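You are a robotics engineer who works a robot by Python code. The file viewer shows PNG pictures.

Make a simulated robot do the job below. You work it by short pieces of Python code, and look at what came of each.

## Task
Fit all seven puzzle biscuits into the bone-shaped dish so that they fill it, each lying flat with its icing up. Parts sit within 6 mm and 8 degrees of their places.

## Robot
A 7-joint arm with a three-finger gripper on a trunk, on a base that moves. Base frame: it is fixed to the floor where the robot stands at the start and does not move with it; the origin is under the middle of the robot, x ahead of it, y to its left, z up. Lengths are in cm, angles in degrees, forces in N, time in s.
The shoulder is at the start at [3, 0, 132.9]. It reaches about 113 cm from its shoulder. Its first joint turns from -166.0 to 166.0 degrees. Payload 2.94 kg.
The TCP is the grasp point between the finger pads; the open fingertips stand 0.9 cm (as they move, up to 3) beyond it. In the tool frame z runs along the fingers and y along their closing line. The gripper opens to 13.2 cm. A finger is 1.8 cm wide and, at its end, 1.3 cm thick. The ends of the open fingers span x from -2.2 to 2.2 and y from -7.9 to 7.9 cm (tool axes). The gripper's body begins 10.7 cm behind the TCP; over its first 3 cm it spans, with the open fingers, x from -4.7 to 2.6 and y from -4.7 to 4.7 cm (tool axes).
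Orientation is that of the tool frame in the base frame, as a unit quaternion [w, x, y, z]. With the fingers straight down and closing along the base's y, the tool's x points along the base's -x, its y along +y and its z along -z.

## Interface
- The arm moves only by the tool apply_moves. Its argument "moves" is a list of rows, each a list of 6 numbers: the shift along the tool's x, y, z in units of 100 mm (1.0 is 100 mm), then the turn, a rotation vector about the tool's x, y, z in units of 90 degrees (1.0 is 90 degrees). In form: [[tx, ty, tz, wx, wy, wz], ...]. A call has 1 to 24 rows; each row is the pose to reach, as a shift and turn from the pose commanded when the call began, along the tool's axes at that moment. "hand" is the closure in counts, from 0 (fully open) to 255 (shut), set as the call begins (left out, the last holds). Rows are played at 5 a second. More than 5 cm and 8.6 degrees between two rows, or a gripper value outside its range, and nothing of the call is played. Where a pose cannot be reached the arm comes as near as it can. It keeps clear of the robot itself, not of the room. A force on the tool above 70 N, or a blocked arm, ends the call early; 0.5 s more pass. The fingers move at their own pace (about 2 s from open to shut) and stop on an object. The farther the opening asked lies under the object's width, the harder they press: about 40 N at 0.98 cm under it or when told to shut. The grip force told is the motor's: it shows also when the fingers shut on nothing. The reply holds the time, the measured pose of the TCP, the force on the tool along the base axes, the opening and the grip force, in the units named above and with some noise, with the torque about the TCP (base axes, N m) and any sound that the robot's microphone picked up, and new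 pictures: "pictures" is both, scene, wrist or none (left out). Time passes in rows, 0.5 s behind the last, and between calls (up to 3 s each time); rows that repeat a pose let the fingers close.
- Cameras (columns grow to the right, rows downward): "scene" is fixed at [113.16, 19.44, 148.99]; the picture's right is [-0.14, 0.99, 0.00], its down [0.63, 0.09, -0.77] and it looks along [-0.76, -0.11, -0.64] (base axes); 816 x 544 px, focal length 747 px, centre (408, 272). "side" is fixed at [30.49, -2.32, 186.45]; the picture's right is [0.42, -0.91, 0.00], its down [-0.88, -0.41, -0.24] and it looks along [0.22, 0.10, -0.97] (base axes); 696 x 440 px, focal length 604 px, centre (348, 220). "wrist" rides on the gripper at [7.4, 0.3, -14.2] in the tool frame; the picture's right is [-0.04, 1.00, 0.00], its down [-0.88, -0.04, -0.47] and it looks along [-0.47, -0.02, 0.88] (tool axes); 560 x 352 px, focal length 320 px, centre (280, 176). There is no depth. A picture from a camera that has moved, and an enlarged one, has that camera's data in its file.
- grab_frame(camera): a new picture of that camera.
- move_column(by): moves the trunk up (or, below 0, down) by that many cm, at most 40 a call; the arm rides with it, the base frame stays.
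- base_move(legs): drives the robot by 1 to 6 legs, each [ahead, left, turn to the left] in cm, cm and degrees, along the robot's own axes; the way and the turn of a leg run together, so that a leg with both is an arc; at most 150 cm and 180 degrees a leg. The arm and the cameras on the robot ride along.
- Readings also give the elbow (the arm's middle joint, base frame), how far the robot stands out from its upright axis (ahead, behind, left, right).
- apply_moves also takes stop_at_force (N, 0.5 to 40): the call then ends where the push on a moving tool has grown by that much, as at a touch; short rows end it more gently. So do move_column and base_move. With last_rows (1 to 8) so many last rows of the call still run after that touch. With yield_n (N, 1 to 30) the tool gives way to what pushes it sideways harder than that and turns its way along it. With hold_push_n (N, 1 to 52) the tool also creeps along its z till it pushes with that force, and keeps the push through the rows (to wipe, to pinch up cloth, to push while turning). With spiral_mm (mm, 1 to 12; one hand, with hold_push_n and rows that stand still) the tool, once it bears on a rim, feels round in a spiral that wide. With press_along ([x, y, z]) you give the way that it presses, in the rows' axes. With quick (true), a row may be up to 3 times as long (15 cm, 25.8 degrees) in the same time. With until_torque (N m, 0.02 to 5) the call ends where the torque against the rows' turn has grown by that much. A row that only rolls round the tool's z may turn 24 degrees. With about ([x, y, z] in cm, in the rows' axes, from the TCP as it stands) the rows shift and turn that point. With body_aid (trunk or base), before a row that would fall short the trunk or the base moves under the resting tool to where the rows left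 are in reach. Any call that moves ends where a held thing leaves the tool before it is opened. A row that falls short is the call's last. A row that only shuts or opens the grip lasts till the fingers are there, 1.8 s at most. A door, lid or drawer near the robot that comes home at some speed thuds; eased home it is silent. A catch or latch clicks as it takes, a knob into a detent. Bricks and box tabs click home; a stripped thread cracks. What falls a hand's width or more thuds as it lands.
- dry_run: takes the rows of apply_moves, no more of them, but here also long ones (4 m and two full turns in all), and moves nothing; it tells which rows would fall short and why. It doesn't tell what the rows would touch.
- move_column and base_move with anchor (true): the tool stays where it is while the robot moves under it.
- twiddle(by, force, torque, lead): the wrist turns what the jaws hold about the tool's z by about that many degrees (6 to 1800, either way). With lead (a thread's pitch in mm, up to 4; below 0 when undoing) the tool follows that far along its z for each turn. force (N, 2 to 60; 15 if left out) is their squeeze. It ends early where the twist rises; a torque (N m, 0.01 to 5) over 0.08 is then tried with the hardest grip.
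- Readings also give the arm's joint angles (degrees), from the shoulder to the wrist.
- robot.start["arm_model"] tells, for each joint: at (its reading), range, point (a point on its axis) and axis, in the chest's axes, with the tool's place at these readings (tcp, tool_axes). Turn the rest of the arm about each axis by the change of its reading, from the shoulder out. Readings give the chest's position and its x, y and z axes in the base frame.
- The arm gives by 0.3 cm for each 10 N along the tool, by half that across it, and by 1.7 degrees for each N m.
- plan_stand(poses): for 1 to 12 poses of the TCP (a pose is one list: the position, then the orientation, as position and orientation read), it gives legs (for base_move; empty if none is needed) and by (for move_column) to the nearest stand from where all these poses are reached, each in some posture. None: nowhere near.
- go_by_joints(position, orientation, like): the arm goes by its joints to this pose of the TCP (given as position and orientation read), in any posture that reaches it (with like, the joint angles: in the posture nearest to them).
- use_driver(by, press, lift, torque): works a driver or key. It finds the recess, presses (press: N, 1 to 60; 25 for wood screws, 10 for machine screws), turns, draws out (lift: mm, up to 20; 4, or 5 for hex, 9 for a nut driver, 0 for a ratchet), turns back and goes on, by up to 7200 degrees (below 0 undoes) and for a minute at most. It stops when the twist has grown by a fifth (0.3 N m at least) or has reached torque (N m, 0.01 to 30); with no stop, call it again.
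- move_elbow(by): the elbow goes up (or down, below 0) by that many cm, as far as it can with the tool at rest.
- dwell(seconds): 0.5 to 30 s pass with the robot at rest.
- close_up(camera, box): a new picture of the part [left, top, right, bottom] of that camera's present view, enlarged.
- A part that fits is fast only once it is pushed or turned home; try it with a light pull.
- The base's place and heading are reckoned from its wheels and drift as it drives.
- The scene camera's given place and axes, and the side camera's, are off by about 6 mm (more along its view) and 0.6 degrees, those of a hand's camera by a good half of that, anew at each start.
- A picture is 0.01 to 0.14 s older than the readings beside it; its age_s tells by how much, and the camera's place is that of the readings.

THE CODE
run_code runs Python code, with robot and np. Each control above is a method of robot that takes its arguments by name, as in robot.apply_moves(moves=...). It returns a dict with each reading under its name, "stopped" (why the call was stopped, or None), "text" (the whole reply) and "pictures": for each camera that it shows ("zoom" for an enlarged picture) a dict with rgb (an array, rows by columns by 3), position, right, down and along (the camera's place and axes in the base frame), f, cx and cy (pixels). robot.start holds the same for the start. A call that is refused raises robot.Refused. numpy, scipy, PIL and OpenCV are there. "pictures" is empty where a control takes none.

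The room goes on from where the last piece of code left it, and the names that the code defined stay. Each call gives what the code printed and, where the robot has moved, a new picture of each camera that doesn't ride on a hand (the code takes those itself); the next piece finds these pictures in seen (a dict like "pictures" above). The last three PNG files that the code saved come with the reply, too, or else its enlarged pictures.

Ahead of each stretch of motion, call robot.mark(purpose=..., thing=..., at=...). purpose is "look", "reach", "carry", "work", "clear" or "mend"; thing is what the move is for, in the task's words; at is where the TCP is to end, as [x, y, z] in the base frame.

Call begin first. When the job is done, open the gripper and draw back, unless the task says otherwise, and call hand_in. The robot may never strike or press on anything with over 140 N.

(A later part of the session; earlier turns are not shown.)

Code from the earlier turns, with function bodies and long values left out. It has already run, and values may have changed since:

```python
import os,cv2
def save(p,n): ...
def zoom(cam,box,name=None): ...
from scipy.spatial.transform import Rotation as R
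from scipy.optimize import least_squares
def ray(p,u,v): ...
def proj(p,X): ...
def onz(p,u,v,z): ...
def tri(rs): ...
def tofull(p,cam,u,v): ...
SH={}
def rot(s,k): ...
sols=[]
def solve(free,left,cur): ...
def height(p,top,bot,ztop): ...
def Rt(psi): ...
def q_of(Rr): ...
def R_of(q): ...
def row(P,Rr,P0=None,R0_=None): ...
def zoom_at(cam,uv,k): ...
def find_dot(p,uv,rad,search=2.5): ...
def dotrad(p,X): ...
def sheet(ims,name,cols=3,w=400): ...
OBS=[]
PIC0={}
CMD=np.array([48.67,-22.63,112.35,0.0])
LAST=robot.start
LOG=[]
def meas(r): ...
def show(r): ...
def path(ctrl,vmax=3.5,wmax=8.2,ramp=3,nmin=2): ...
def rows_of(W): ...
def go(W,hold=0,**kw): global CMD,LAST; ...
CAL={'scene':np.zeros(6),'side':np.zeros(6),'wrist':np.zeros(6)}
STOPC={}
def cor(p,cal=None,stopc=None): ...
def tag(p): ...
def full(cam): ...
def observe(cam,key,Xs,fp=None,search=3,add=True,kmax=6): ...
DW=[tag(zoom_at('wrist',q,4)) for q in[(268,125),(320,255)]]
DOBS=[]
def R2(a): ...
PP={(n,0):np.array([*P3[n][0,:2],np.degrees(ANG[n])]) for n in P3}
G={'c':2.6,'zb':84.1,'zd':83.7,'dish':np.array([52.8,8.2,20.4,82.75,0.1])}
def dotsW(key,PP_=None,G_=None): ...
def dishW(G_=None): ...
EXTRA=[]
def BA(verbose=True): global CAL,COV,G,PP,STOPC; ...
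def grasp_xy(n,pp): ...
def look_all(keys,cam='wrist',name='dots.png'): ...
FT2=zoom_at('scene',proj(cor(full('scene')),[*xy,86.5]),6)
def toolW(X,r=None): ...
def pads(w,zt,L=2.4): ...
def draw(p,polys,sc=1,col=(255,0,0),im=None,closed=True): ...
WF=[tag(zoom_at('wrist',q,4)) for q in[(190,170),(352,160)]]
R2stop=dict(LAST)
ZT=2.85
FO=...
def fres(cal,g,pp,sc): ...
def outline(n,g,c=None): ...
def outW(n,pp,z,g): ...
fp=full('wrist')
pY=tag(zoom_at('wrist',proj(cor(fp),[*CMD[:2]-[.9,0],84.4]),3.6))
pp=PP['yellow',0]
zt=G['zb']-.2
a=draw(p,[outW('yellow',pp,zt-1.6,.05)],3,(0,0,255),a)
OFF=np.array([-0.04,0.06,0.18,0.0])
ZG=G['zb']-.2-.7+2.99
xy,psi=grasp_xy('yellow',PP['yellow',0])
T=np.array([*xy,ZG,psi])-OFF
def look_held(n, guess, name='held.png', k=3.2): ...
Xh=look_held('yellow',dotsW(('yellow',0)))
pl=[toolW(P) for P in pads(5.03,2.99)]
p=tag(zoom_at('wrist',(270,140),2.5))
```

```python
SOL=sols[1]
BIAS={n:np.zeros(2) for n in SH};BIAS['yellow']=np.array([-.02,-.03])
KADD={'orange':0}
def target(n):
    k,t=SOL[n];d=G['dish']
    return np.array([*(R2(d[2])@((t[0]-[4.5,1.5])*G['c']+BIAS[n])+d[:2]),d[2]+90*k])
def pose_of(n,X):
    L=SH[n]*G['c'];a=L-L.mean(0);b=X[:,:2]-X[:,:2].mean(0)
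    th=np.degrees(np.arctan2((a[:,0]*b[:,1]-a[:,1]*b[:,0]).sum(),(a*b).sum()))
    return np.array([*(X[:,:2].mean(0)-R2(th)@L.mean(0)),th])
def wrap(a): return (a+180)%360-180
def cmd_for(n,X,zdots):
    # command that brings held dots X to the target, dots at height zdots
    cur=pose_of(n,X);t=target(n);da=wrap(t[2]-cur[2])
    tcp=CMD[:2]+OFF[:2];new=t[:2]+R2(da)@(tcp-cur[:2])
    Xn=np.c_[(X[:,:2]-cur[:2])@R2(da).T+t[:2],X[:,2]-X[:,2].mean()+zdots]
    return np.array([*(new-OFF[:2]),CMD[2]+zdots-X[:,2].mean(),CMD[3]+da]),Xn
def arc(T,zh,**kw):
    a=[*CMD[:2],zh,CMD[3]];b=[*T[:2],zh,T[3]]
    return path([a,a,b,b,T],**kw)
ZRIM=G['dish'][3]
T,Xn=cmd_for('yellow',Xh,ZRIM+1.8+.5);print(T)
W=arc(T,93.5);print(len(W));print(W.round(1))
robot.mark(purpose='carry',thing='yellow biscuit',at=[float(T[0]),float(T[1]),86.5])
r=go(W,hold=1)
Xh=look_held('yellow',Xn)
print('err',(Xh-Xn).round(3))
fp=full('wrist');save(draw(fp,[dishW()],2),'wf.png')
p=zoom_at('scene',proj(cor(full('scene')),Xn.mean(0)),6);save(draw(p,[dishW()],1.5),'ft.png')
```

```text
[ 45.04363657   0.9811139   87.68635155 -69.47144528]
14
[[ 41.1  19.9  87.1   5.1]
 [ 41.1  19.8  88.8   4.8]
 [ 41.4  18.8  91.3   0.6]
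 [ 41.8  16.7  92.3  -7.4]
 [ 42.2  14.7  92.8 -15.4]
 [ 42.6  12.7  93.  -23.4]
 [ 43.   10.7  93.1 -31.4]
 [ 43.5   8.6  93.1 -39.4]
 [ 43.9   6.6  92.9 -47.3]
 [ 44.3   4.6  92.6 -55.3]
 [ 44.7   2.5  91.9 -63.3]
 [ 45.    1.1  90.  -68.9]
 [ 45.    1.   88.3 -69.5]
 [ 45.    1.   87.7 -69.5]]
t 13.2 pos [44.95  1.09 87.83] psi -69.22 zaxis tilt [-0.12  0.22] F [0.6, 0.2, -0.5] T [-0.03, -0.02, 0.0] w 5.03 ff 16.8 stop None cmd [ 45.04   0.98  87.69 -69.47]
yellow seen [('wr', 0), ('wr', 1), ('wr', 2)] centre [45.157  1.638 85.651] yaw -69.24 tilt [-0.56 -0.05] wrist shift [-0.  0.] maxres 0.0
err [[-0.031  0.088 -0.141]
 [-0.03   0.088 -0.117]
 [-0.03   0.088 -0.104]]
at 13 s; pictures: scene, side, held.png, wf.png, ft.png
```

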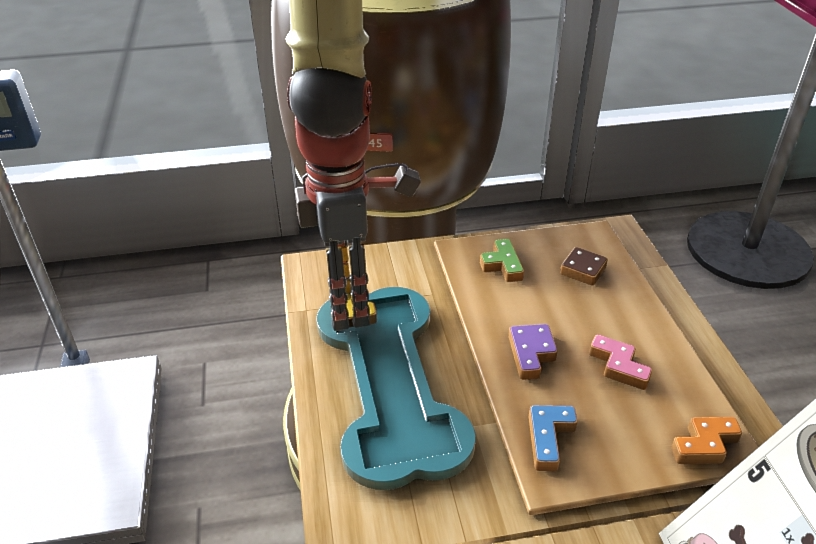

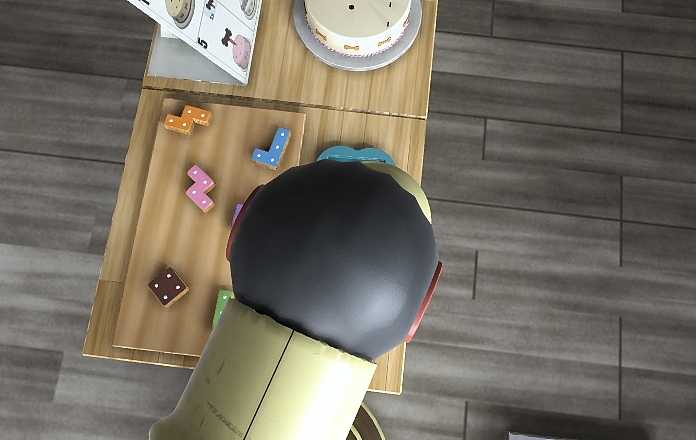

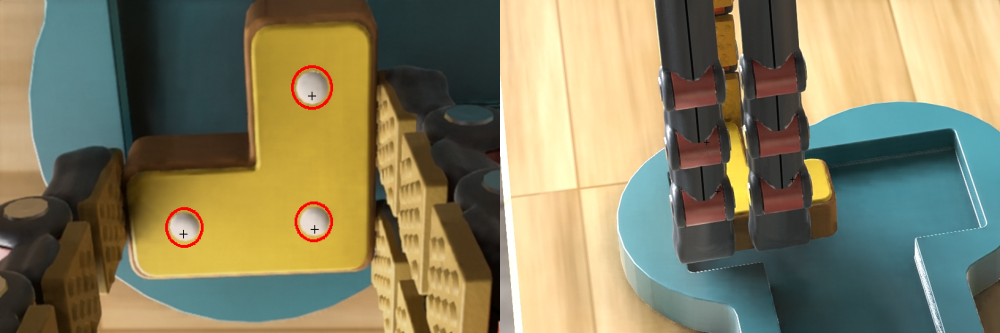

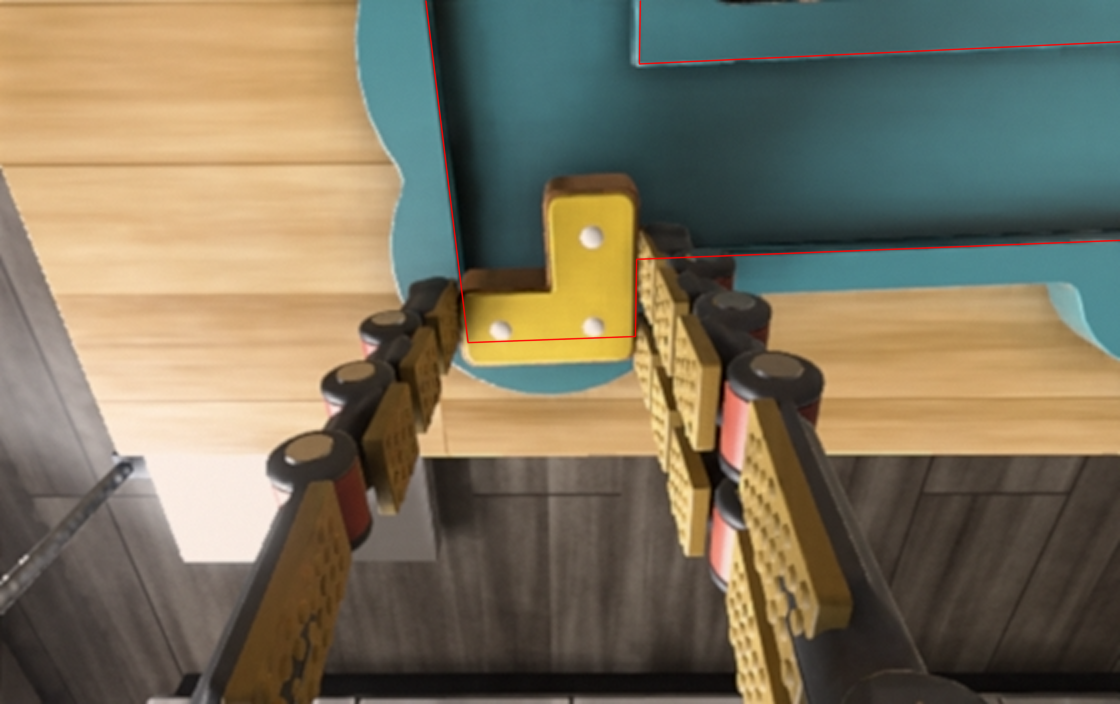

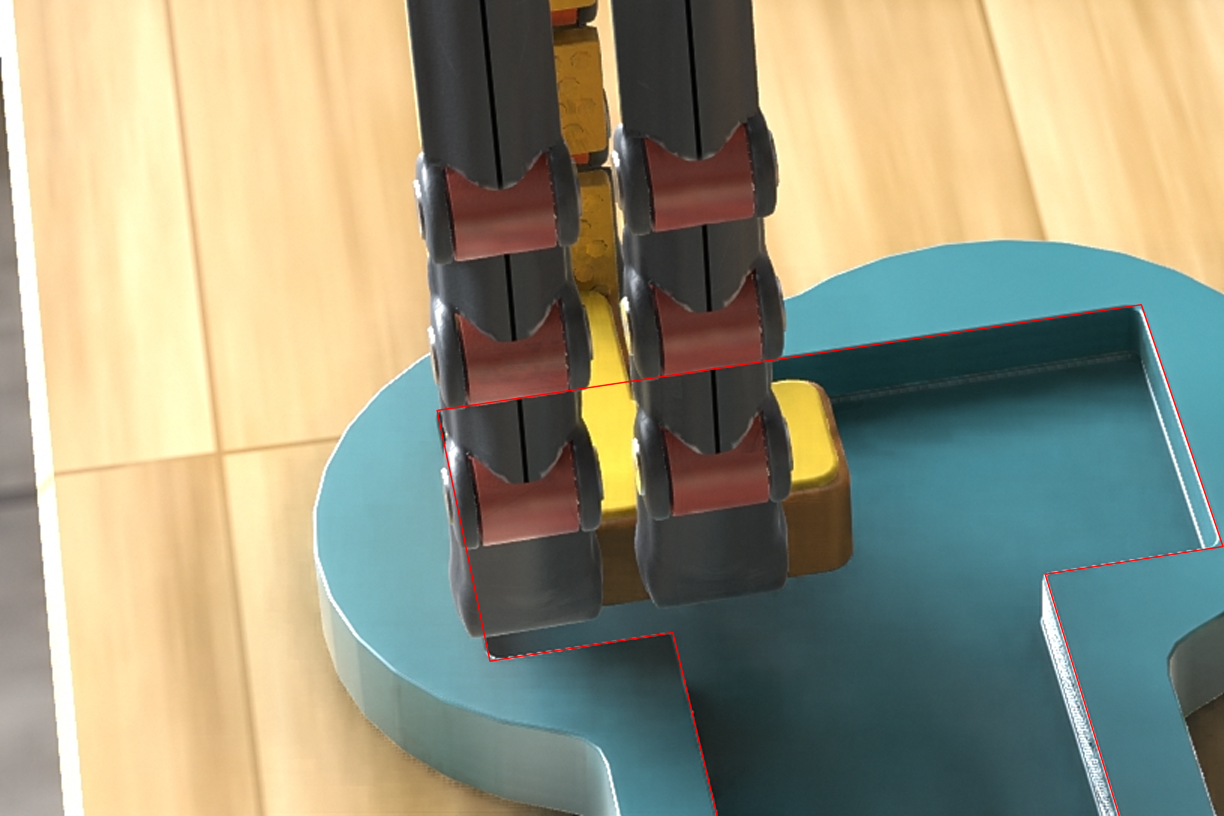

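```python
def body(n,X,g=.067):
    L=np.c_[SH[n]*G['c'],np.zeros(len(X))];Rr,_=R.align_vectors(X-X.mean(0),L-L.mean(0));o=outline(n,g)
    return [Rr.apply(np.c_[o,np.full(len(o),-h)]-L.mean(0))+X.mean(0) for h in(.23,1.74)]
pa=tag(zoom_at('wrist',(270,45),4));pb=tag(zoom_at('wrist',(455,70),2.7))
save(np.vstack([draw(q,[dishW()],2) for q in(pa,pb)]),'wf.png')
a=draw(p,body('yellow',Xh),4);save(a[700:1800,1100:2500],'ft.png')
```

```text
at 13 s; pictures: wf.png, ft.png
```

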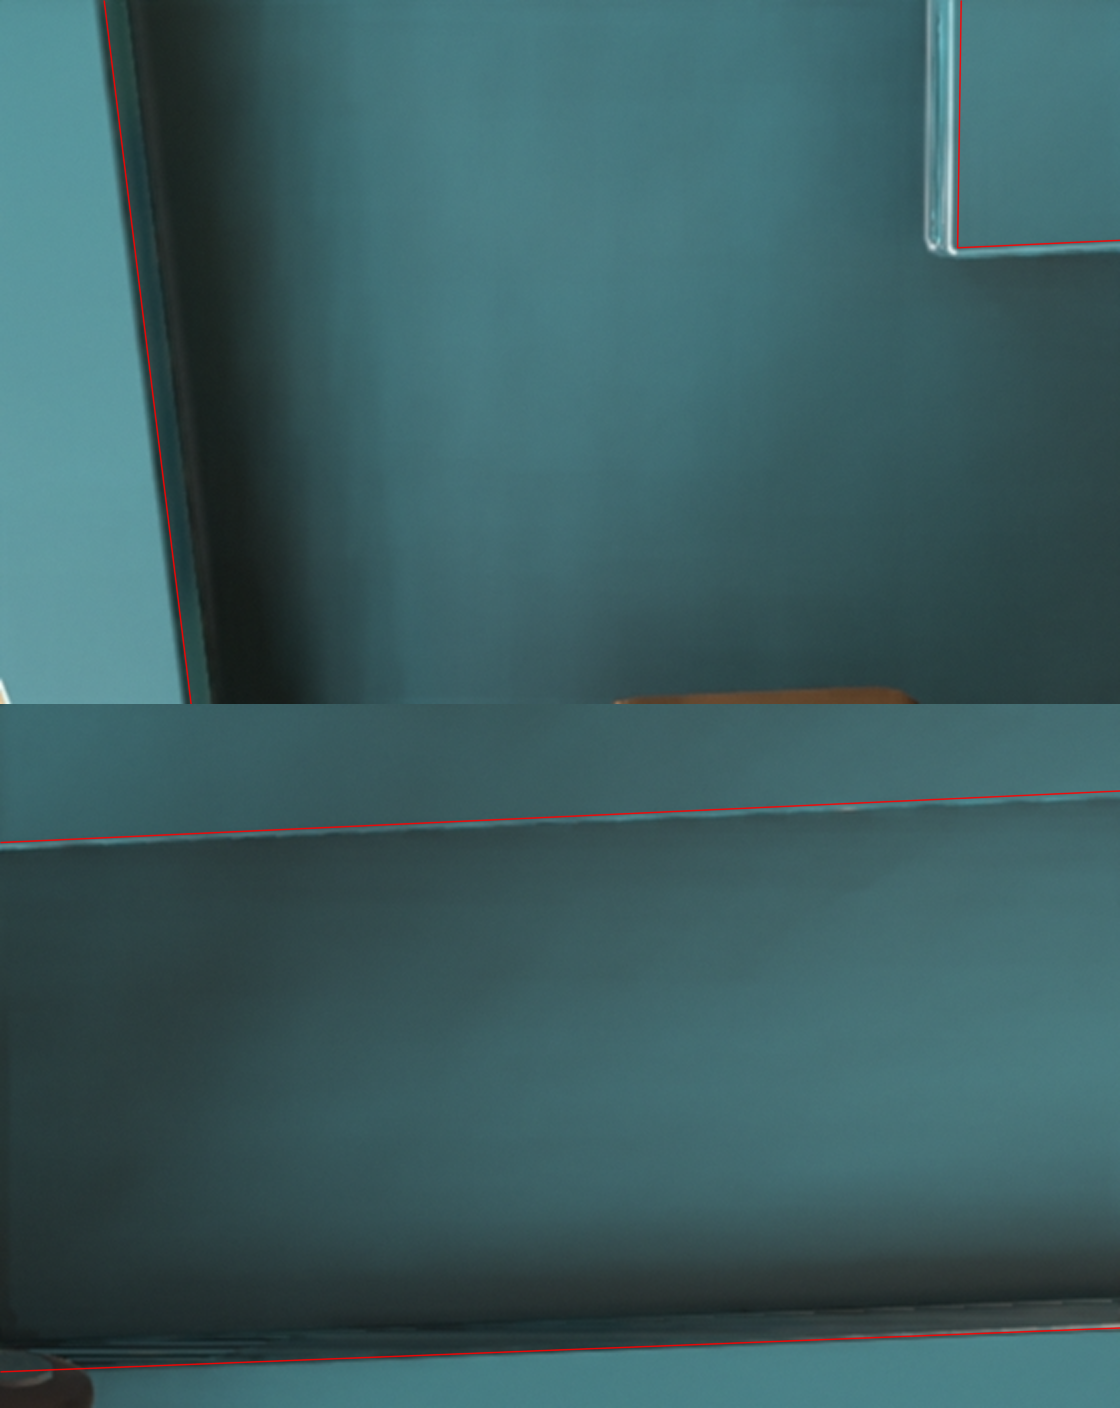

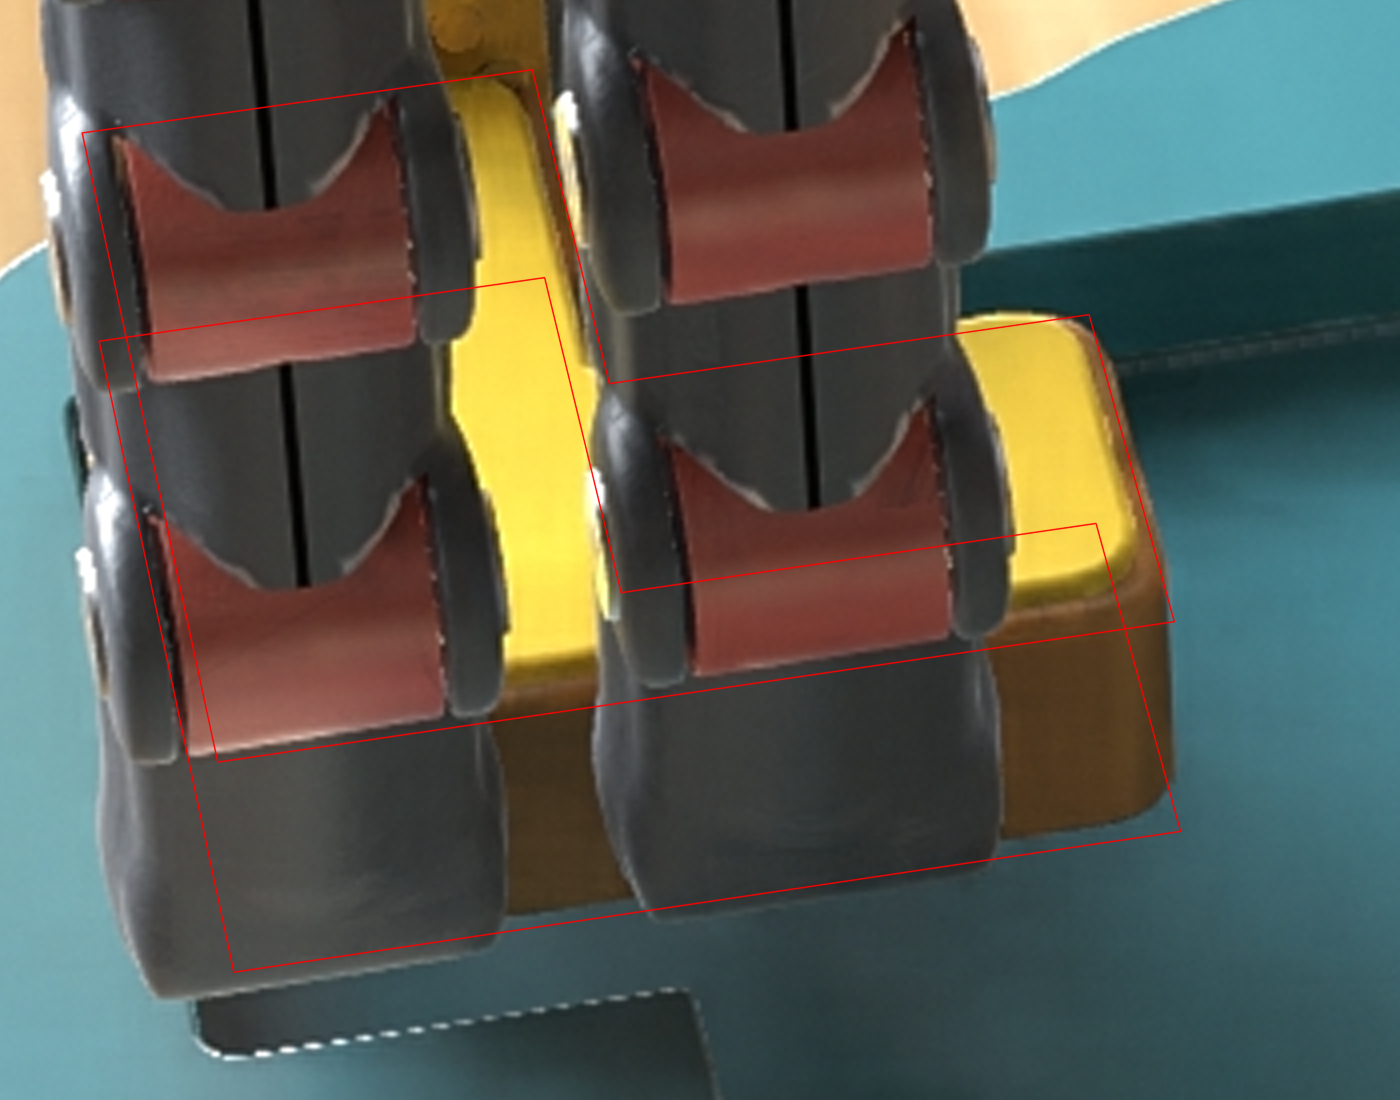

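```python
EOBS=[]
def eres(cal,g,pp,sc):
    D=dishW(g);out=[]
    for p,i,uv in EOBS:
        c=cor(p,cal,sc);o,d=ray(c,*uv);e=D[(i+1)%12]-D[i];nn=np.cross(d,e);out.append((D[i]-o)@nn/np.linalg.norm(nn)/0.02)
    return np.array(out)
DOBS.append((pa,3,np.array([951,252])/2))
for q,i,uv in[(pa,0,(112,100)),(pa,0,(172,600)),(pa,2,(954,60)),(pb,3,(100,842-704)),(pb,3,(1000,801-704)),(pb,9,(300,1360-704)),(pb,9,(1000,1331-704))]: EOBS.append((q,i,np.array(uv)/2))
EXTRA[:]=[fres,eres];BA(2);print((eres(CAL,G,PP,STOPC)*.02).round(3))
def look_held(n,guess,name='held.png',sz=0.03,st=0.7):
    obs=[];ims=[]
    for cam in('wrist','scene','side'):
        fp=full(cam);im,o=observe(cam,(n,'h'),guess,fp,search=1.8,add=False)
        if im is not None and(o or cam!='side'): ims.append(im)
        obs+=o
    L=np.c_[SH[n]*G['c'],np.zeros(len(SH[n]))];m=L.mean(0);d=guess[1]-guess[0]
    def W_(x): return (R.from_rotvec([x[4],x[5],0],degrees=True)*R.from_euler('z',x[3],degrees=True)).apply(L-m)+x[:3]
    def f(x):
        X=W_(x);o=[]
        for p,_,i,uv in obs:
            c=cor(p);o.append((proj(c,X[i])-uv)*((X[i]-c['position'])@c['along'])/c['f']/.01+(x[6:8]/.01 if p['cam']=='wrist' else 0))
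        return np.r_[np.concatenate(o),x[4:6]/st,x[6:8]/.03,(x[2]-guess[:,2].mean())/sz]
    s=least_squares(f,np.r_[guess.mean(0),np.degrees(np.arctan2(d[1],d[0])),0,0,0,0],loss='soft_l1',f_scale=2)
    print(n,'seen',[(o[0]['cam'][:2],o[2]) for o in obs],'centre',s.x[:3].round(3),'yaw',s.x[3].round(2),'tilt',s.x[4:6].round(2),'wrist shift',s.x[6:].round(3),'maxres',np.abs(s.fun[:-5]).max().round(1))
    sheet(ims,name,len(ims),500)
    return W_(s.x)
def err(n,X):
    t=target(n);c=pose_of(n,X);Xt=SH[n]*G['c']@R2(t[2]).T+t[:2]
    e=R2(-G['dish'][2])@(X[:,:2].mean(0)-Xt.mean(0));print(n,'error i,j',e.round(3),'yaw',wrap(c[2]-t[2]).round(2),'z dots',X[:,2].mean().round(2))
Xh=look_held('yellow',Xn);err('yellow',Xh)
a=draw(p,body('yellow',Xh),4);save(a[700:1800,1100:2500],'ft.png')
```

```text
rms cm {('scene', None, False): 0.002, ('side', None, False): 0.002, ('wrist', 1, False): 0.002, ('wrist', 2, False): 0.001, ('wrist', 1, True): 0.019, ('scene', None, True): 0.016, ('wrist', 5, True): 0.002}
scene [-0.38 -0.06 -0.1  -0.02 -0.35  0.08] +- [0.17 0.08 0.19 0.04 0.11 0.08]
side [-0.2   0.08  0.05  0.42  0.03 -0.6 ] +- [0.22 0.2  0.22 0.11 0.13 0.12]
wrist [ 0.29 -0.18  0.27  0.2  -0.03 -0.05] +- [0.04 0.03 0.05 0.08 0.1  0.12]
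{'c': np.float64(2.586), 'zb': np.float64(84.576), 'zd': np.float64(83.7), 'dish': array([53.387,  7.894, 20.716, 83.452,  0.084])} +- {'c': np.float64(0.006), 'zb': np.float64(0.042), 'zd': np.float64(1.0), 'dish': array([0.039, 0.037, 0.126, 0.044, 0.004])}
{('green', 0): array([28.1 , 20.16, 17.5 ]), ('brown', 0): array([28.73, 30.72, 65.78]), ('yellow', 0): array([38.84, 21.07,  5.06]), ('purple', 0): array([ 45.67,  23.02, 103.25]), ('pink', 0): array([46.15, 32.95, 70.88]), ('blue', 0): array([ 57.96,  28.26, -83.42]), ('orange', 0): array([ 57.05,  45.73, -80.68])}
{1: array([-0.02, -0.01, -0.01, -0.05,  0.  ,  0.03]), 2: array([ 0.01,  0.  , -0.  , -0.01,  0.02, -0.03]), 5: array([ 0.01,  0.01,  0.02,  0.01, -0.05, -0.01])}
[-0.003  0.012  0.005 -0.011 -0.017 -0.007 -0.019]
yellow seen [('wr', 0), ('wr', 1), ('wr', 2)] centre [45.154  1.685 85.762] yaw -69.16 tilt [ 0.2 -0.1] wrist shift [ 0.    -0.005] maxres 0.6
yellow error i,j [0.037 0.152] yaw 0.12 z dots 85.76
at 13 s; pictures: held.png, ft.png
```

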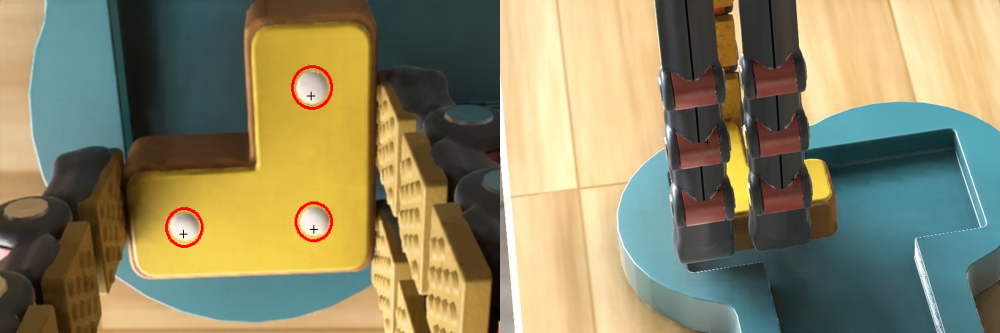

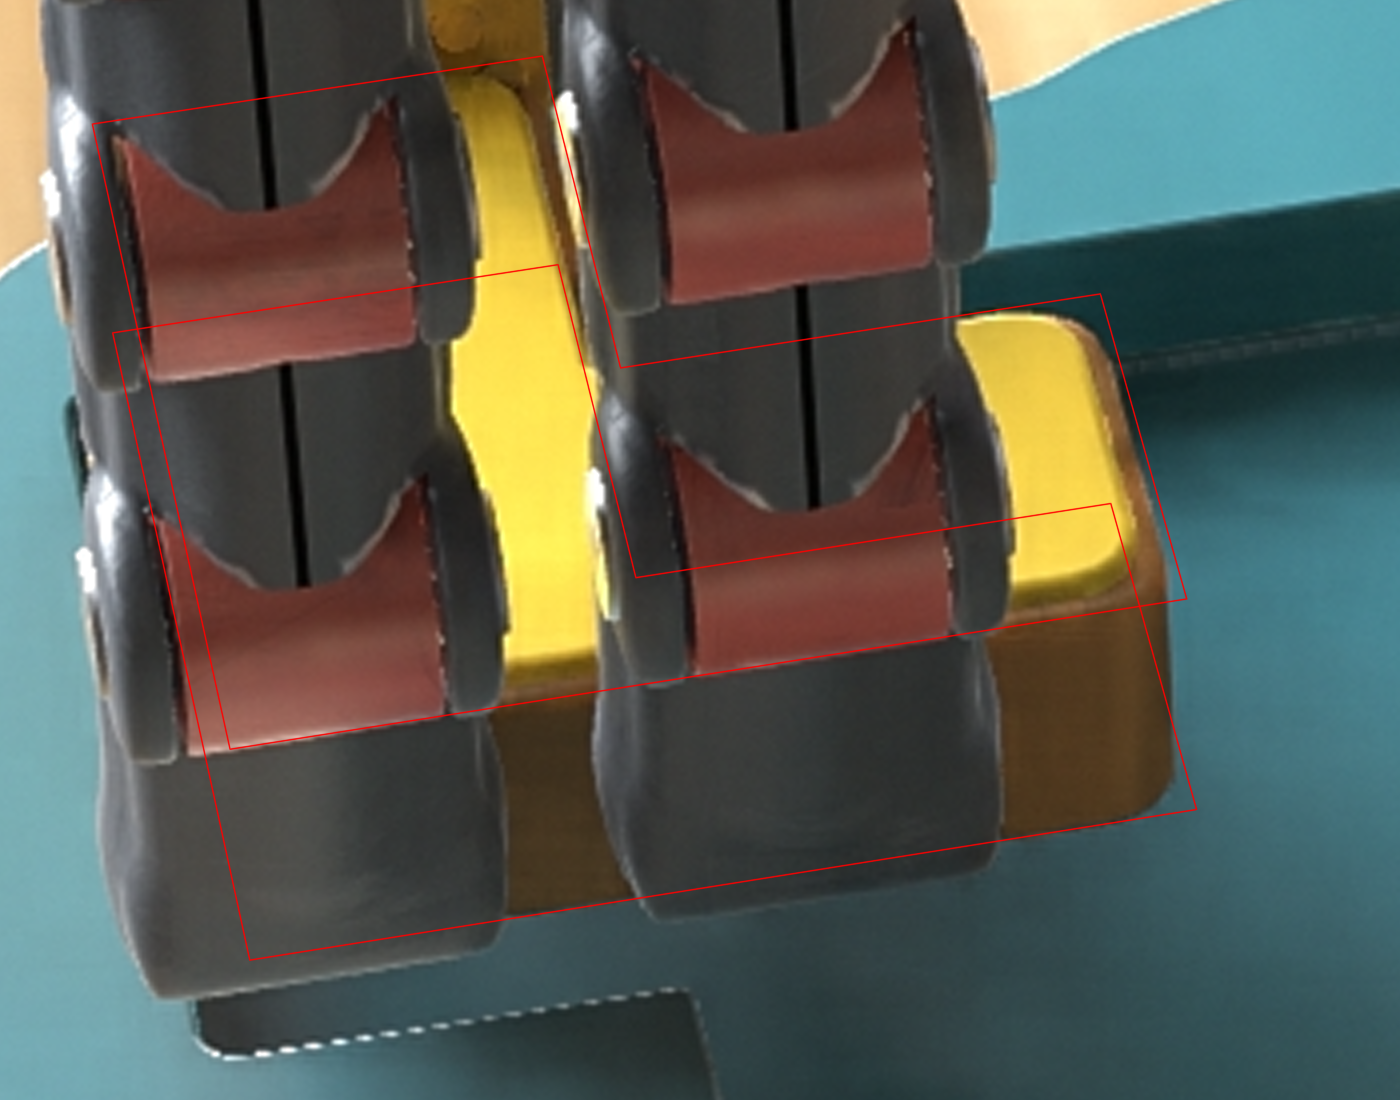

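```python
def shift_ij(X,di,dj,dz=0): return X+np.r_[R2(G['dish'][2])@[di,dj],dz]
def insert(n,X,zd,force=4,step=.3):
    T,Xn=cmd_for(n,X,zd);dz=CMD[2]-T[2]
    N=max(3,int(np.ceil((dz-.3)/step)));zs=np.r_[np.linspace(CMD[2]-.15,T[2]+.15,N+1),T[2]]
    W=[[*T[:2],z,T[3]] for z in zs];z0=LAST['position'][2]
    r=go(W,stop_at_force=force)
    if r['stopped']: CMD[:3]-=OFF[:3]
    Xn[:,2]=X[:,2]+r['position'][2]-z0
    return r,Xn
r,Xn=insert('yellow',shift_ij(Xh,0,-.045),84.33)
print(r['text'])
Xh=look_held('yellow',Xn);err('yellow',Xh)
fp=full('wrist');save(draw(fp,[dishW()],2),'wf.png')
p=zoom_at('scene',proj(cor(full('scene')),Xn.mean(0)),6);save(draw(p,[dishW()]+body('yellow',Xh),1.5),'ft.png')
```

```text
t 15.1 pos [45.01  0.99 86.6 ] psi -69.22 zaxis tilt [-0.12  0.22] F [-0.4, -0.4, 0.3] T [-0.01, 0.01, -0.02] w 5.03 ff 16.6 stop stopped in row 6: the force on the tool changed by as much as was asked; the commanded pose now lies on the row's line, as far along as the tool got cmd [ 45.01   0.99  86.6  -69.22]
time: 15.1
position: [45.01, 0.99, 86.6]
orientation: [-0.002, 0.568, 0.823, 0.001]
force: [-0.4, -0.4, 0.3]
ft_torque: [-0.01, 0.01, -0.02]
width: 5.03
finger_force: 16.6
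joint angles: [-1.1, 25.4, 51.3, 96.1, 1.4, 7.0, 69.0]
elbow: [35.24, 0.52, 154.36]
joints allow a turn about the tool's z of: [100.0, -240.0]
trunk travel left (down, up): [-39.3, 14.7]
robot x, y, heading: [-0.1, -0.07, 0.0]
stands out: [50.3, 27.0, 27.6, 27.0]
chest position: [0.59, 0.13, 132.81]
chest axes: [[1.0, 0.0, -0.0046], [0.0, 1.0, -0.001], [0.0046, 0.001, 1.0]]
stopped in row 6: the force on the tool changed by as much as was asked; the commanded pose now lies on the row's line, as far along as the tool got
yellow seen [('wr', 0), ('wr', 1), ('wr', 2)] centre [44.969  1.535 84.534] yaw -69.38 tilt [-0.13 -0.06] wrist shift [-0.     0.001] maxres 0.2
yellow error i,j [-0.188  0.076] yaw -0.1 z dots 84.53
at 15 s; pictures: scene, side, held.png, wf.png, ft.png
```

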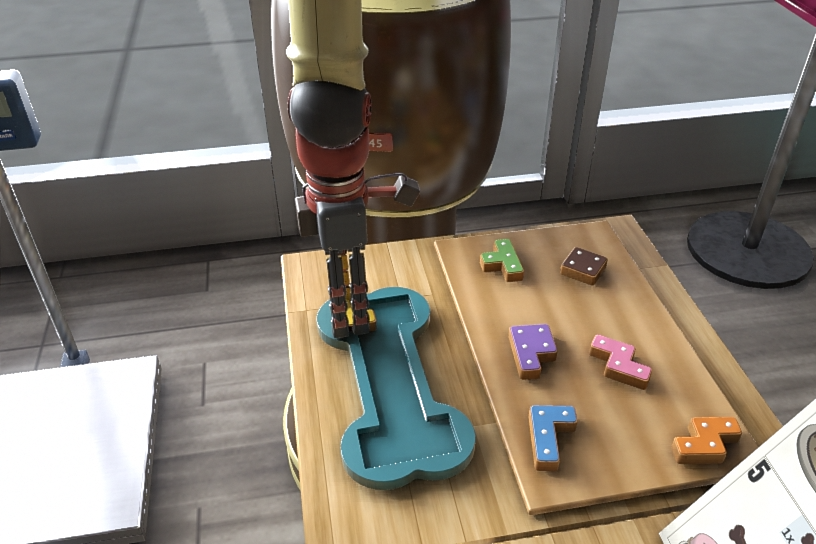

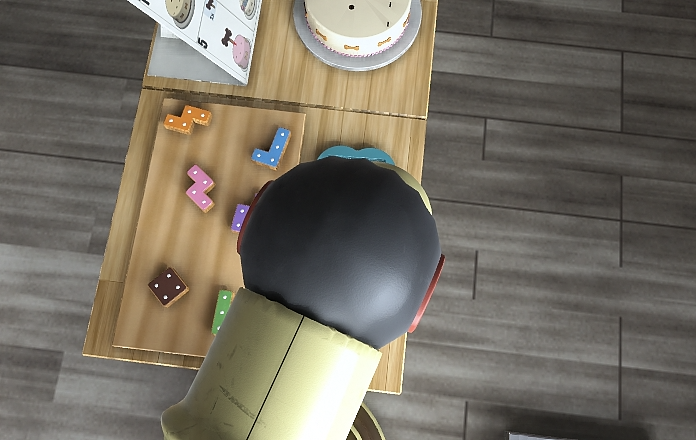

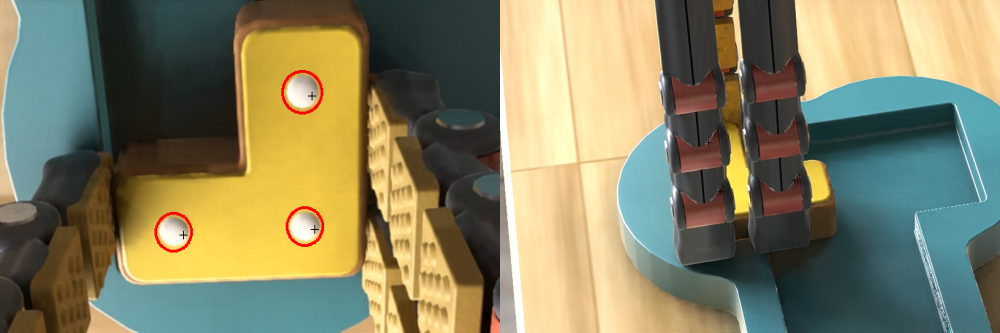

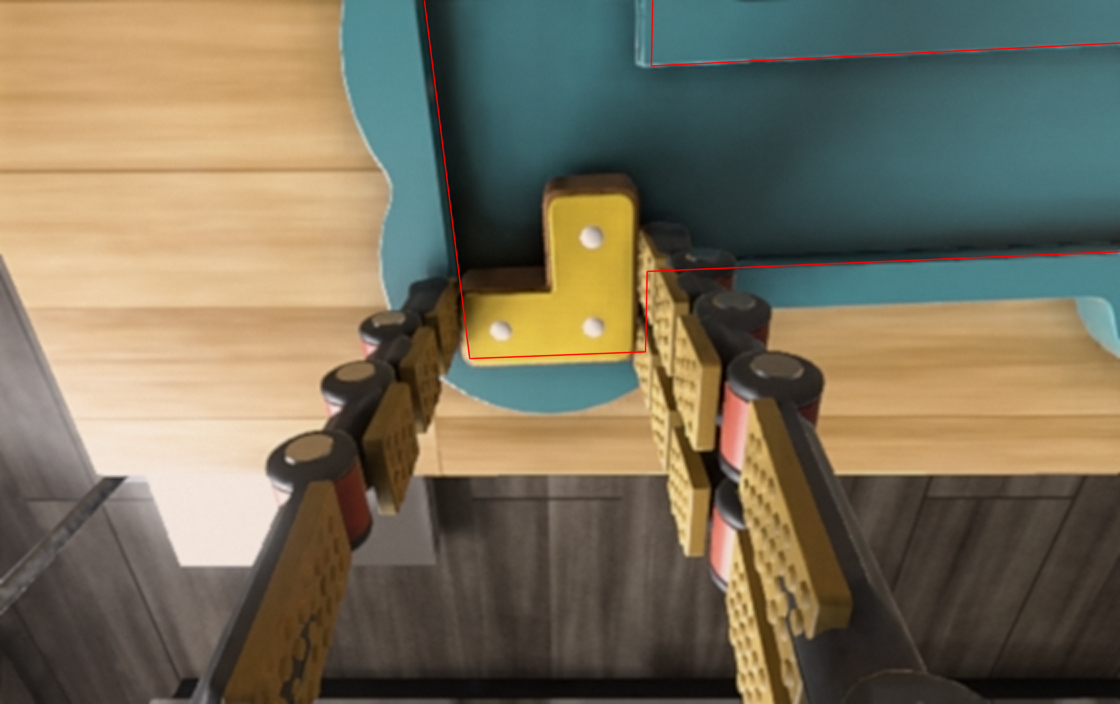

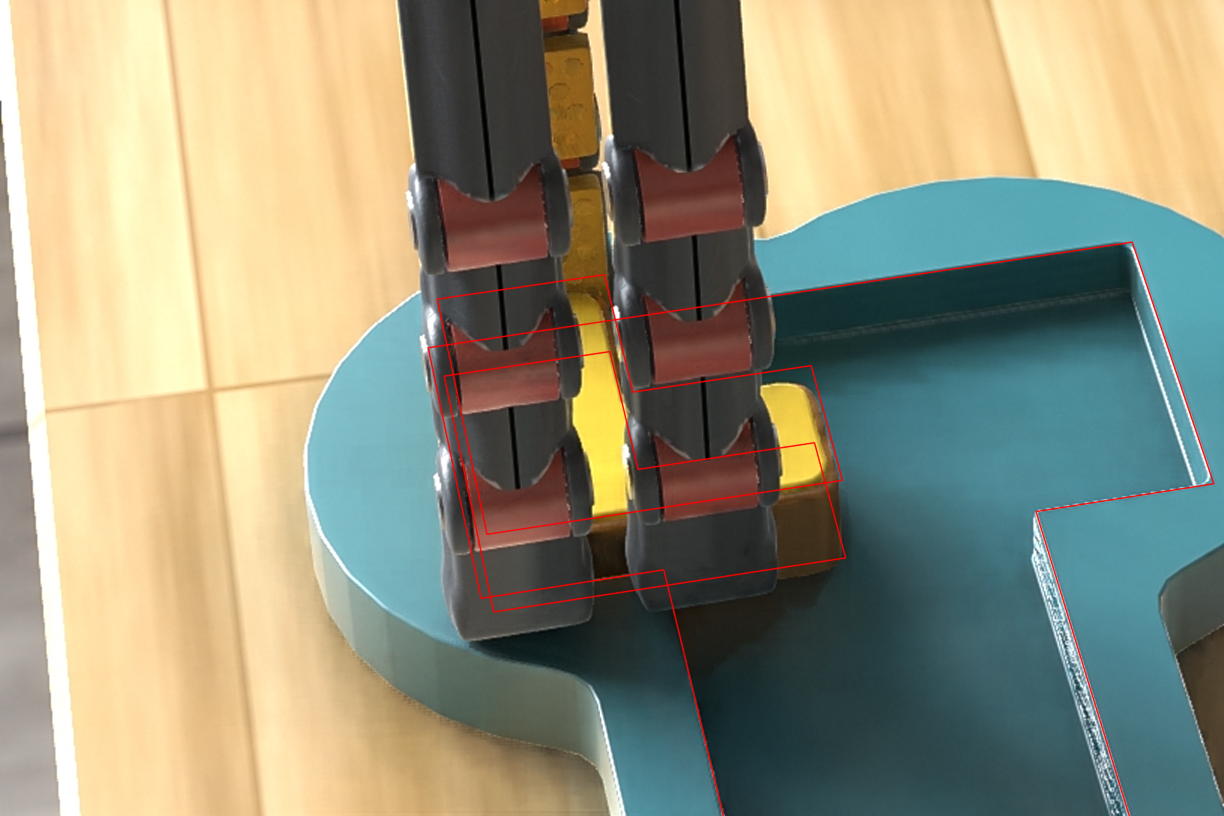

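```python
def mount(p):
    Rr=R_of(p['quat']);return Rr.inv().apply(p['position']-p['tcp']).round(3),Rr.inv().apply(p['along']).round(4),Rr.inv().apply(p['right']).round(4)
for q in (DW[0],WF[0],pa,fp,full('wrist'),full('wrist')): print(q['stop'],q['position'],q['along'],mount(q),q['age_s'])
print(open('now.json').read()[:1500])
```

```text
1 [ 32.59   5.12 115.92] [ 0.4733  0.0063 -0.8809] (array([  7.395,   0.463, -14.175]), array([-0.4747, -0.0201,  0.8799]), array([-0.0443,  0.9991, -0.0009])) 0.025
2 [ 33.74  19.64 105.35] [ 0.4726  0.0196 -0.881 ] (array([  7.456,   0.451, -14.16 ]), array([-0.476 , -0.0233,  0.8791]), array([-0.0445,  0.999 ,  0.0023])) 0.027
5 [ 42.72   8.12 102.01] [ 0.1469 -0.4502 -0.8808] (array([  7.427,   0.4  , -14.148]), array([-0.4769, -0.0218,  0.8787]), array([-0.044 ,  0.9989,  0.001 ])) 0.052
6 [ 42.52   8.02 100.88] [ 0.1474 -0.4506 -0.8804] (array([  7.519,   0.157, -14.247]), array([-0.4775, -0.0215,  0.8783]), array([-0.0463,  0.9989, -0.0007])) 0.032
6 [ 42.52   8.02 100.88] [ 0.1474 -0.4506 -0.8804] (array([  7.519,   0.157, -14.247]), array([-0.4775, -0.0215,  0.8783]), array([-0.0463,  0.9989, -0.0007])) 0.032
6 [ 42.52   8.02 100.88] [ 0.1474 -0.4506 -0.8804] (array([  7.519,   0.157, -14.247]), array([-0.4775, -0.0215,  0.8783]), array([-0.0463,  0.9989, -0.0007])) 0.032
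{"scene": "pics/119_scene", "side": "pics/119_side"}
at 15 s; pictures: none, as the robot has not moved
```

```python
_al=np.array([-0.4762,-0.0215,0.879]);_al/=np.linalg.norm(_al);_ri=np.array([-0.0444,0.999,0.0004]);_ri-=_al*(_ri@_al);_ri/=np.linalg.norm(_ri)
MNT=np.stack([_ri,np.cross(_al,_ri),_al])@np.array([7.43,0.35,-14.17])
def refix(p):
    if p['cam']=='wrist': p['position']=p['tcp']+np.stack([p['right'],p['down'],p['along']],1)@MNT
    return p
def tag(p):
    if p['cam']=='wrist': p['stop']=len(LOG);p['tcp']=np.array(LAST['position']);p['quat']=LAST['orientation'];refix(p)
    return p
for o in OBS+DOBS+EOBS+FO: refix(o[0])
BA(2)
Xh=look_held('yellow',Xn);err('yellow',Xh)
fp=full('wrist');save(draw(fp,[dishW()],2),'wf.png')
a=draw(p,body('yellow',Xh),4);save(a[700:1800,1100:2500],'ft.png')
```

```text
rms cm {('scene', None, False): 0.002, ('side', None, False): 0.002, ('wrist', 1, False): 0.002, ('wrist', 2, False): 0.001, ('wrist', 1, True): 0.019, ('scene', None, True): 0.016, ('wrist', 5, True): 0.006}
scene [-0.34 -0.06 -0.12 -0.02 -0.38  0.05] +- [0.17 0.08 0.19 0.04 0.11 0.08]
side [-0.19  0.08  0.03  0.42  0.02 -0.63] +- [0.22 0.2  0.22 0.11 0.13 0.13]
wrist [ 0.35 -0.21  0.27  0.19 -0.   -0.07] +- [0.04 0.03 0.05 0.08 0.1  0.12]
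{'c': np.float64(2.587), 'zb': np.float64(84.574), 'zd': np.float64(83.7), 'dish': array([53.389,  7.895, 20.747, 83.445,  0.084])} +- {'c': np.float64(0.006), 'zb': np.float64(0.043), 'zd': np.float64(1.0), 'dish': array([0.039, 0.037, 0.126, 0.044, 0.004])}
{('green', 0): array([28.09, 20.15, 17.53]), ('brown', 0): array([28.72, 30.71, 65.82]), ('yellow', 0): array([38.84, 21.06,  5.09]), ('purple', 0): array([ 45.66,  23.02, 103.29]), ('pink', 0): array([46.14, 32.95, 70.91]), ('blue', 0): array([ 57.95,  28.27, -83.39]), ('orange', 0): array([ 57.04,  45.74, -80.64])}
{1: array([ 0.01,  0.03, -0.01, -0.03,  0.01,  0.03]), 2: array([-0.01, -0.  , -0.01, -0.01,  0.01, -0.02]), 5: array([-0.  , -0.03,  0.02, -0.  , -0.04, -0.01])}
yellow seen [('wr', 0), ('wr', 1), ('wr', 2)] centre [45.225  1.611 84.518] yaw -69.3 tilt [ 0.34 -0.21] wrist shift [ 0.    -0.006] maxres 0.8
yellow error i,j [0.075 0.063] yaw -0.05 z dots 84.52
at 15 s; pictures: held.png, wf.png, ft.png
```

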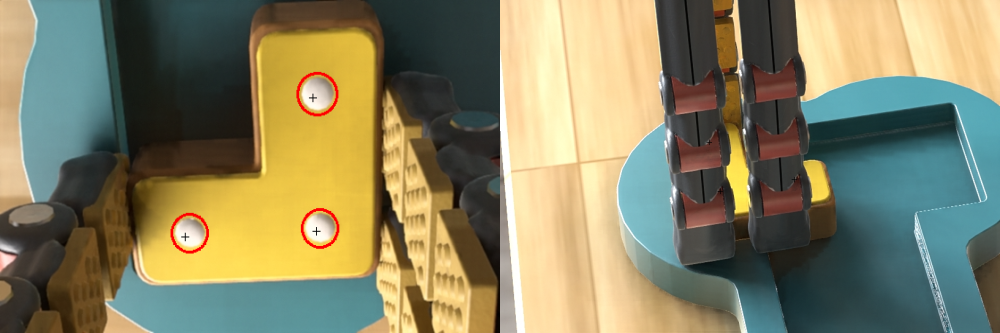

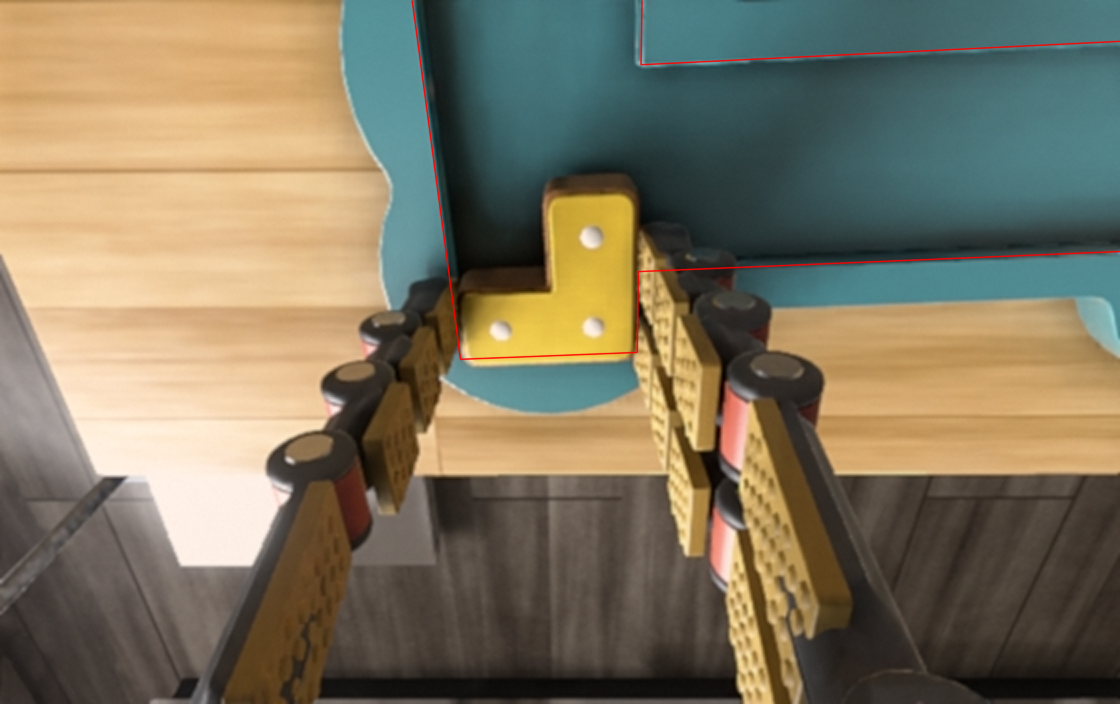

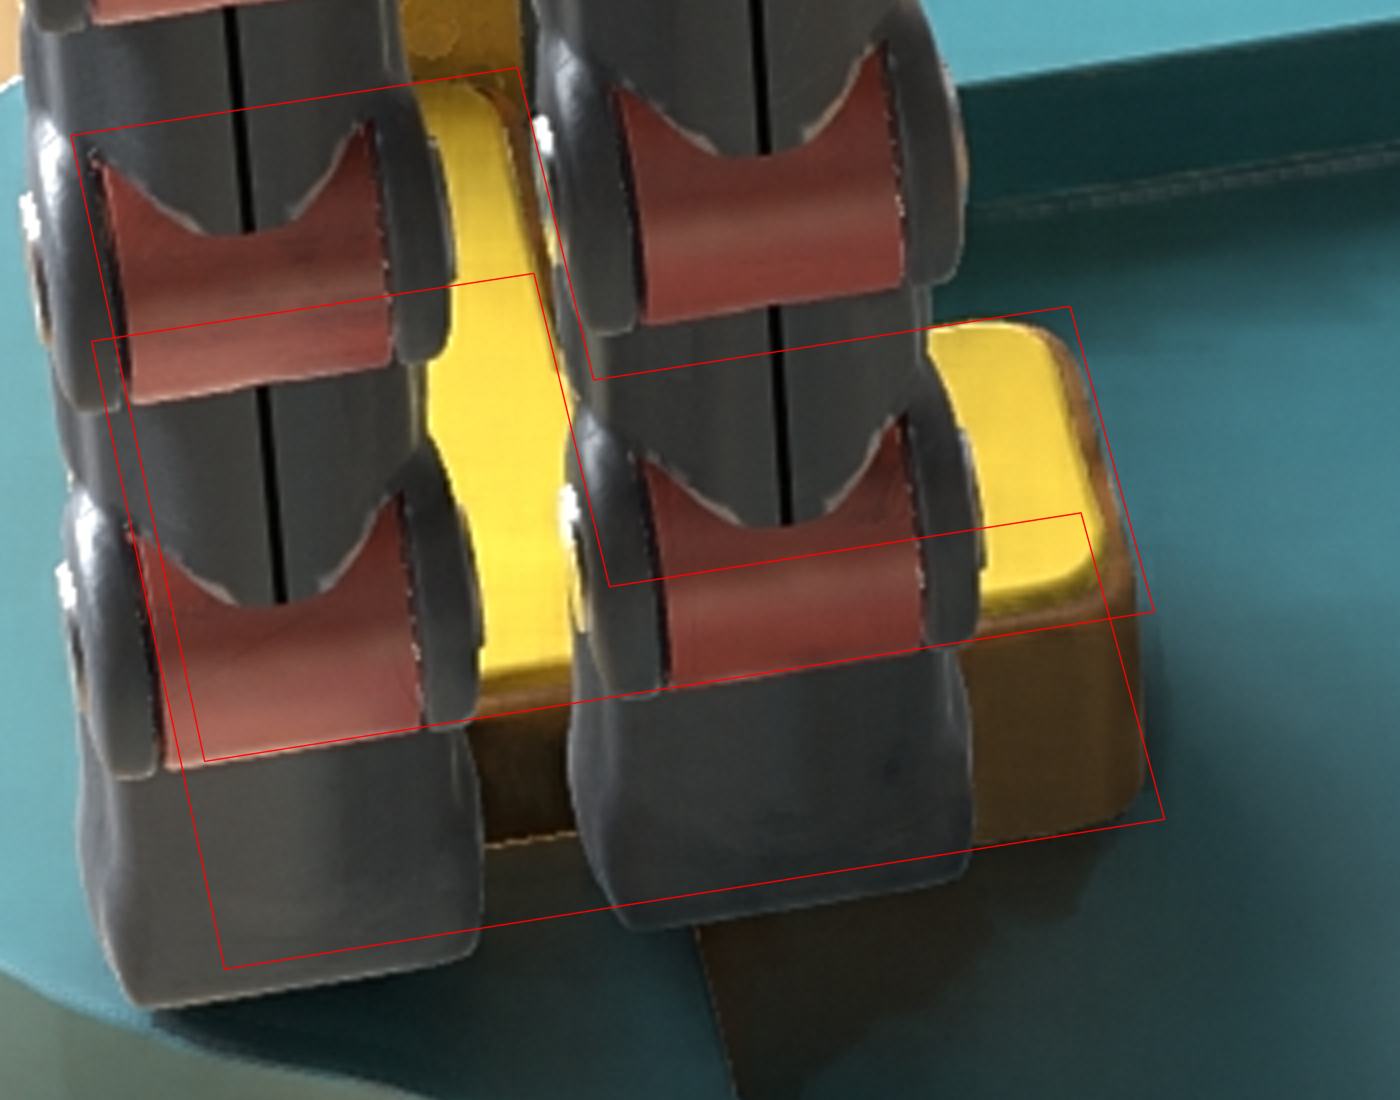

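```python
CMD=np.array([45.047,0.868,86.43,-69.59]);OFF=np.array([-.05,.08,.17,.25])
def go(W,hold=0,**kw):
    global CMD,LAST
    W=np.array(list(W)+[W[-1]]*hold,float);assert len(W)<=24,len(W)
    r=robot.apply_moves(moves=rows_of(W),**kw);start=CMD.copy()
    CMD=W[-1].copy()
    if r['stopped']:
        A=np.vstack([start,W]);t=np.linspace(0,len(A)-1,2000);B=np.stack([np.interp(t,np.arange(len(A)),A[:,i]) for i in range(4)],1)
        CMD=B[np.argmin(np.linalg.norm(B[:,:3]+OFF[:3]-r['position'],axis=1))].copy()
    LAST=r;LOG.append((CMD.copy(),{k:v for k,v in r.items() if k!='pictures'}));show(r);return r
ZG=86.72
def release(n):
    robot.mark(purpose='clear',thing=n+' biscuit',at=[float(v) for v in CMD[:3]+OFF[:3]])
    return go([CMD]*2,hand=124)
def pick_pose(n,add=0):
    xy,psi=grasp_xy(n,PP[n,0]);return np.array([*xy,ZG,psi+add])-OFF
def reach(n,add=0,zh=95):
    T=pick_pose(n,add);W=arc(T,zh);print(len(W),T.round(2),robot.dry_run(moves=rows_of(W))['text'])
    robot.mark(purpose='reach',thing=n+' biscuit',at=[float(v) for v in T[:3]+OFF[:3]])
    return go(W)
def placed(n,ver=1,cams=('scene','side')):
    PP[n,ver]=target(n) if ver==1 else PP[n,ver-1].copy();ims=[]
    for cam in cams:
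        im,o=observe(cam,(n,ver),dotsW((n,ver)));print(n,cam,[x[2] for x in o])
        if im is not None: ims.append(im)
    return ims
release('yellow');r=reach('pink')
G['zd']=84.4
ims=placed('yellow');sheet(ims,'placed.png',2,600)
look_all([(n,0) for n in SH if n!='yellow']);BA();err('yellow',dotsW(('yellow',1)));print(STOPC[len(LOG)].round(2),pick_pose('pink')+OFF)
```

```text
t 16.0 pos [45.02  0.97 86.55] psi -69.22 zaxis tilt [-0.19  0.13] F [0.4, -0.4, -0.1] T [0.0, -0.05, 0.01] w 6.78 ff 0.0 stop None cmd [ 45.05   0.87  86.43 -69.59]
   mean force: [-0.25, 0.1, 0.3]
23 [48.19 34.71 86.55 70.66] every row is in reach
t 21.0 pos [48.09 34.8  86.78] psi 70.46 zaxis tilt [-0.13  0.19] F [-0.2, 0.1, -0.1] T [-0.01, 0.0, 0.02] w 6.78 ff 0.1 stop None cmd [48.19 34.71 86.55 70.66]
yellow scene [0, 1, 2]
yellow side [0, 1, 2]
('pink', 0) [0, 1, 2, 3]; ('blue', 0) [0]; ('orange', 0) [0, 1, 2]; 
rms cm {('scene', None, False): 0.002, ('side', None, False): 0.002, ('wrist', 1, False): 0.003, ('wrist', 2, False): 0.001, ('wrist', 8, False): 0.003, ('wrist', 1, True): 0.019, ('scene', None, True): 0.016, ('wrist', 5, True): 0.005}
scene [-0.27 -0.08 -0.27 -0.02 -0.41  0.03] +- [0.13 0.06 0.15 0.03 0.08 0.06]
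side [-0.15  0.07 -0.11  0.43 -0.01 -0.67] +- [0.21 0.16 0.16 0.08 0.11 0.09]
wrist [ 0.33 -0.2   0.25  0.22  0.05 -0.1 ] +- [0.03 0.03 0.04 0.07 0.09 0.09]
{'c': np.float64(2.591), 'zb': np.float64(84.584), 'zd': np.float64(84.29), 'dish': array([53.399,  7.92 , 20.784, 83.448,  0.084])} +- {'c': np.float64(0.004), 'zb': np.float64(0.038), 'zd': np.float64(0.042), 'dish': array([0.034, 0.031, 0.089, 0.041, 0.004])}
yellow error i,j [0.046 0.014] yaw 0.22 z dots 84.29
[ 0.   -0.04 -0.05 -0.07  0.03  0.03] [48.13240132 34.8459125  86.72       70.94768061]
at 21 s; pictures: scene, side, placed.png, dots.png
```

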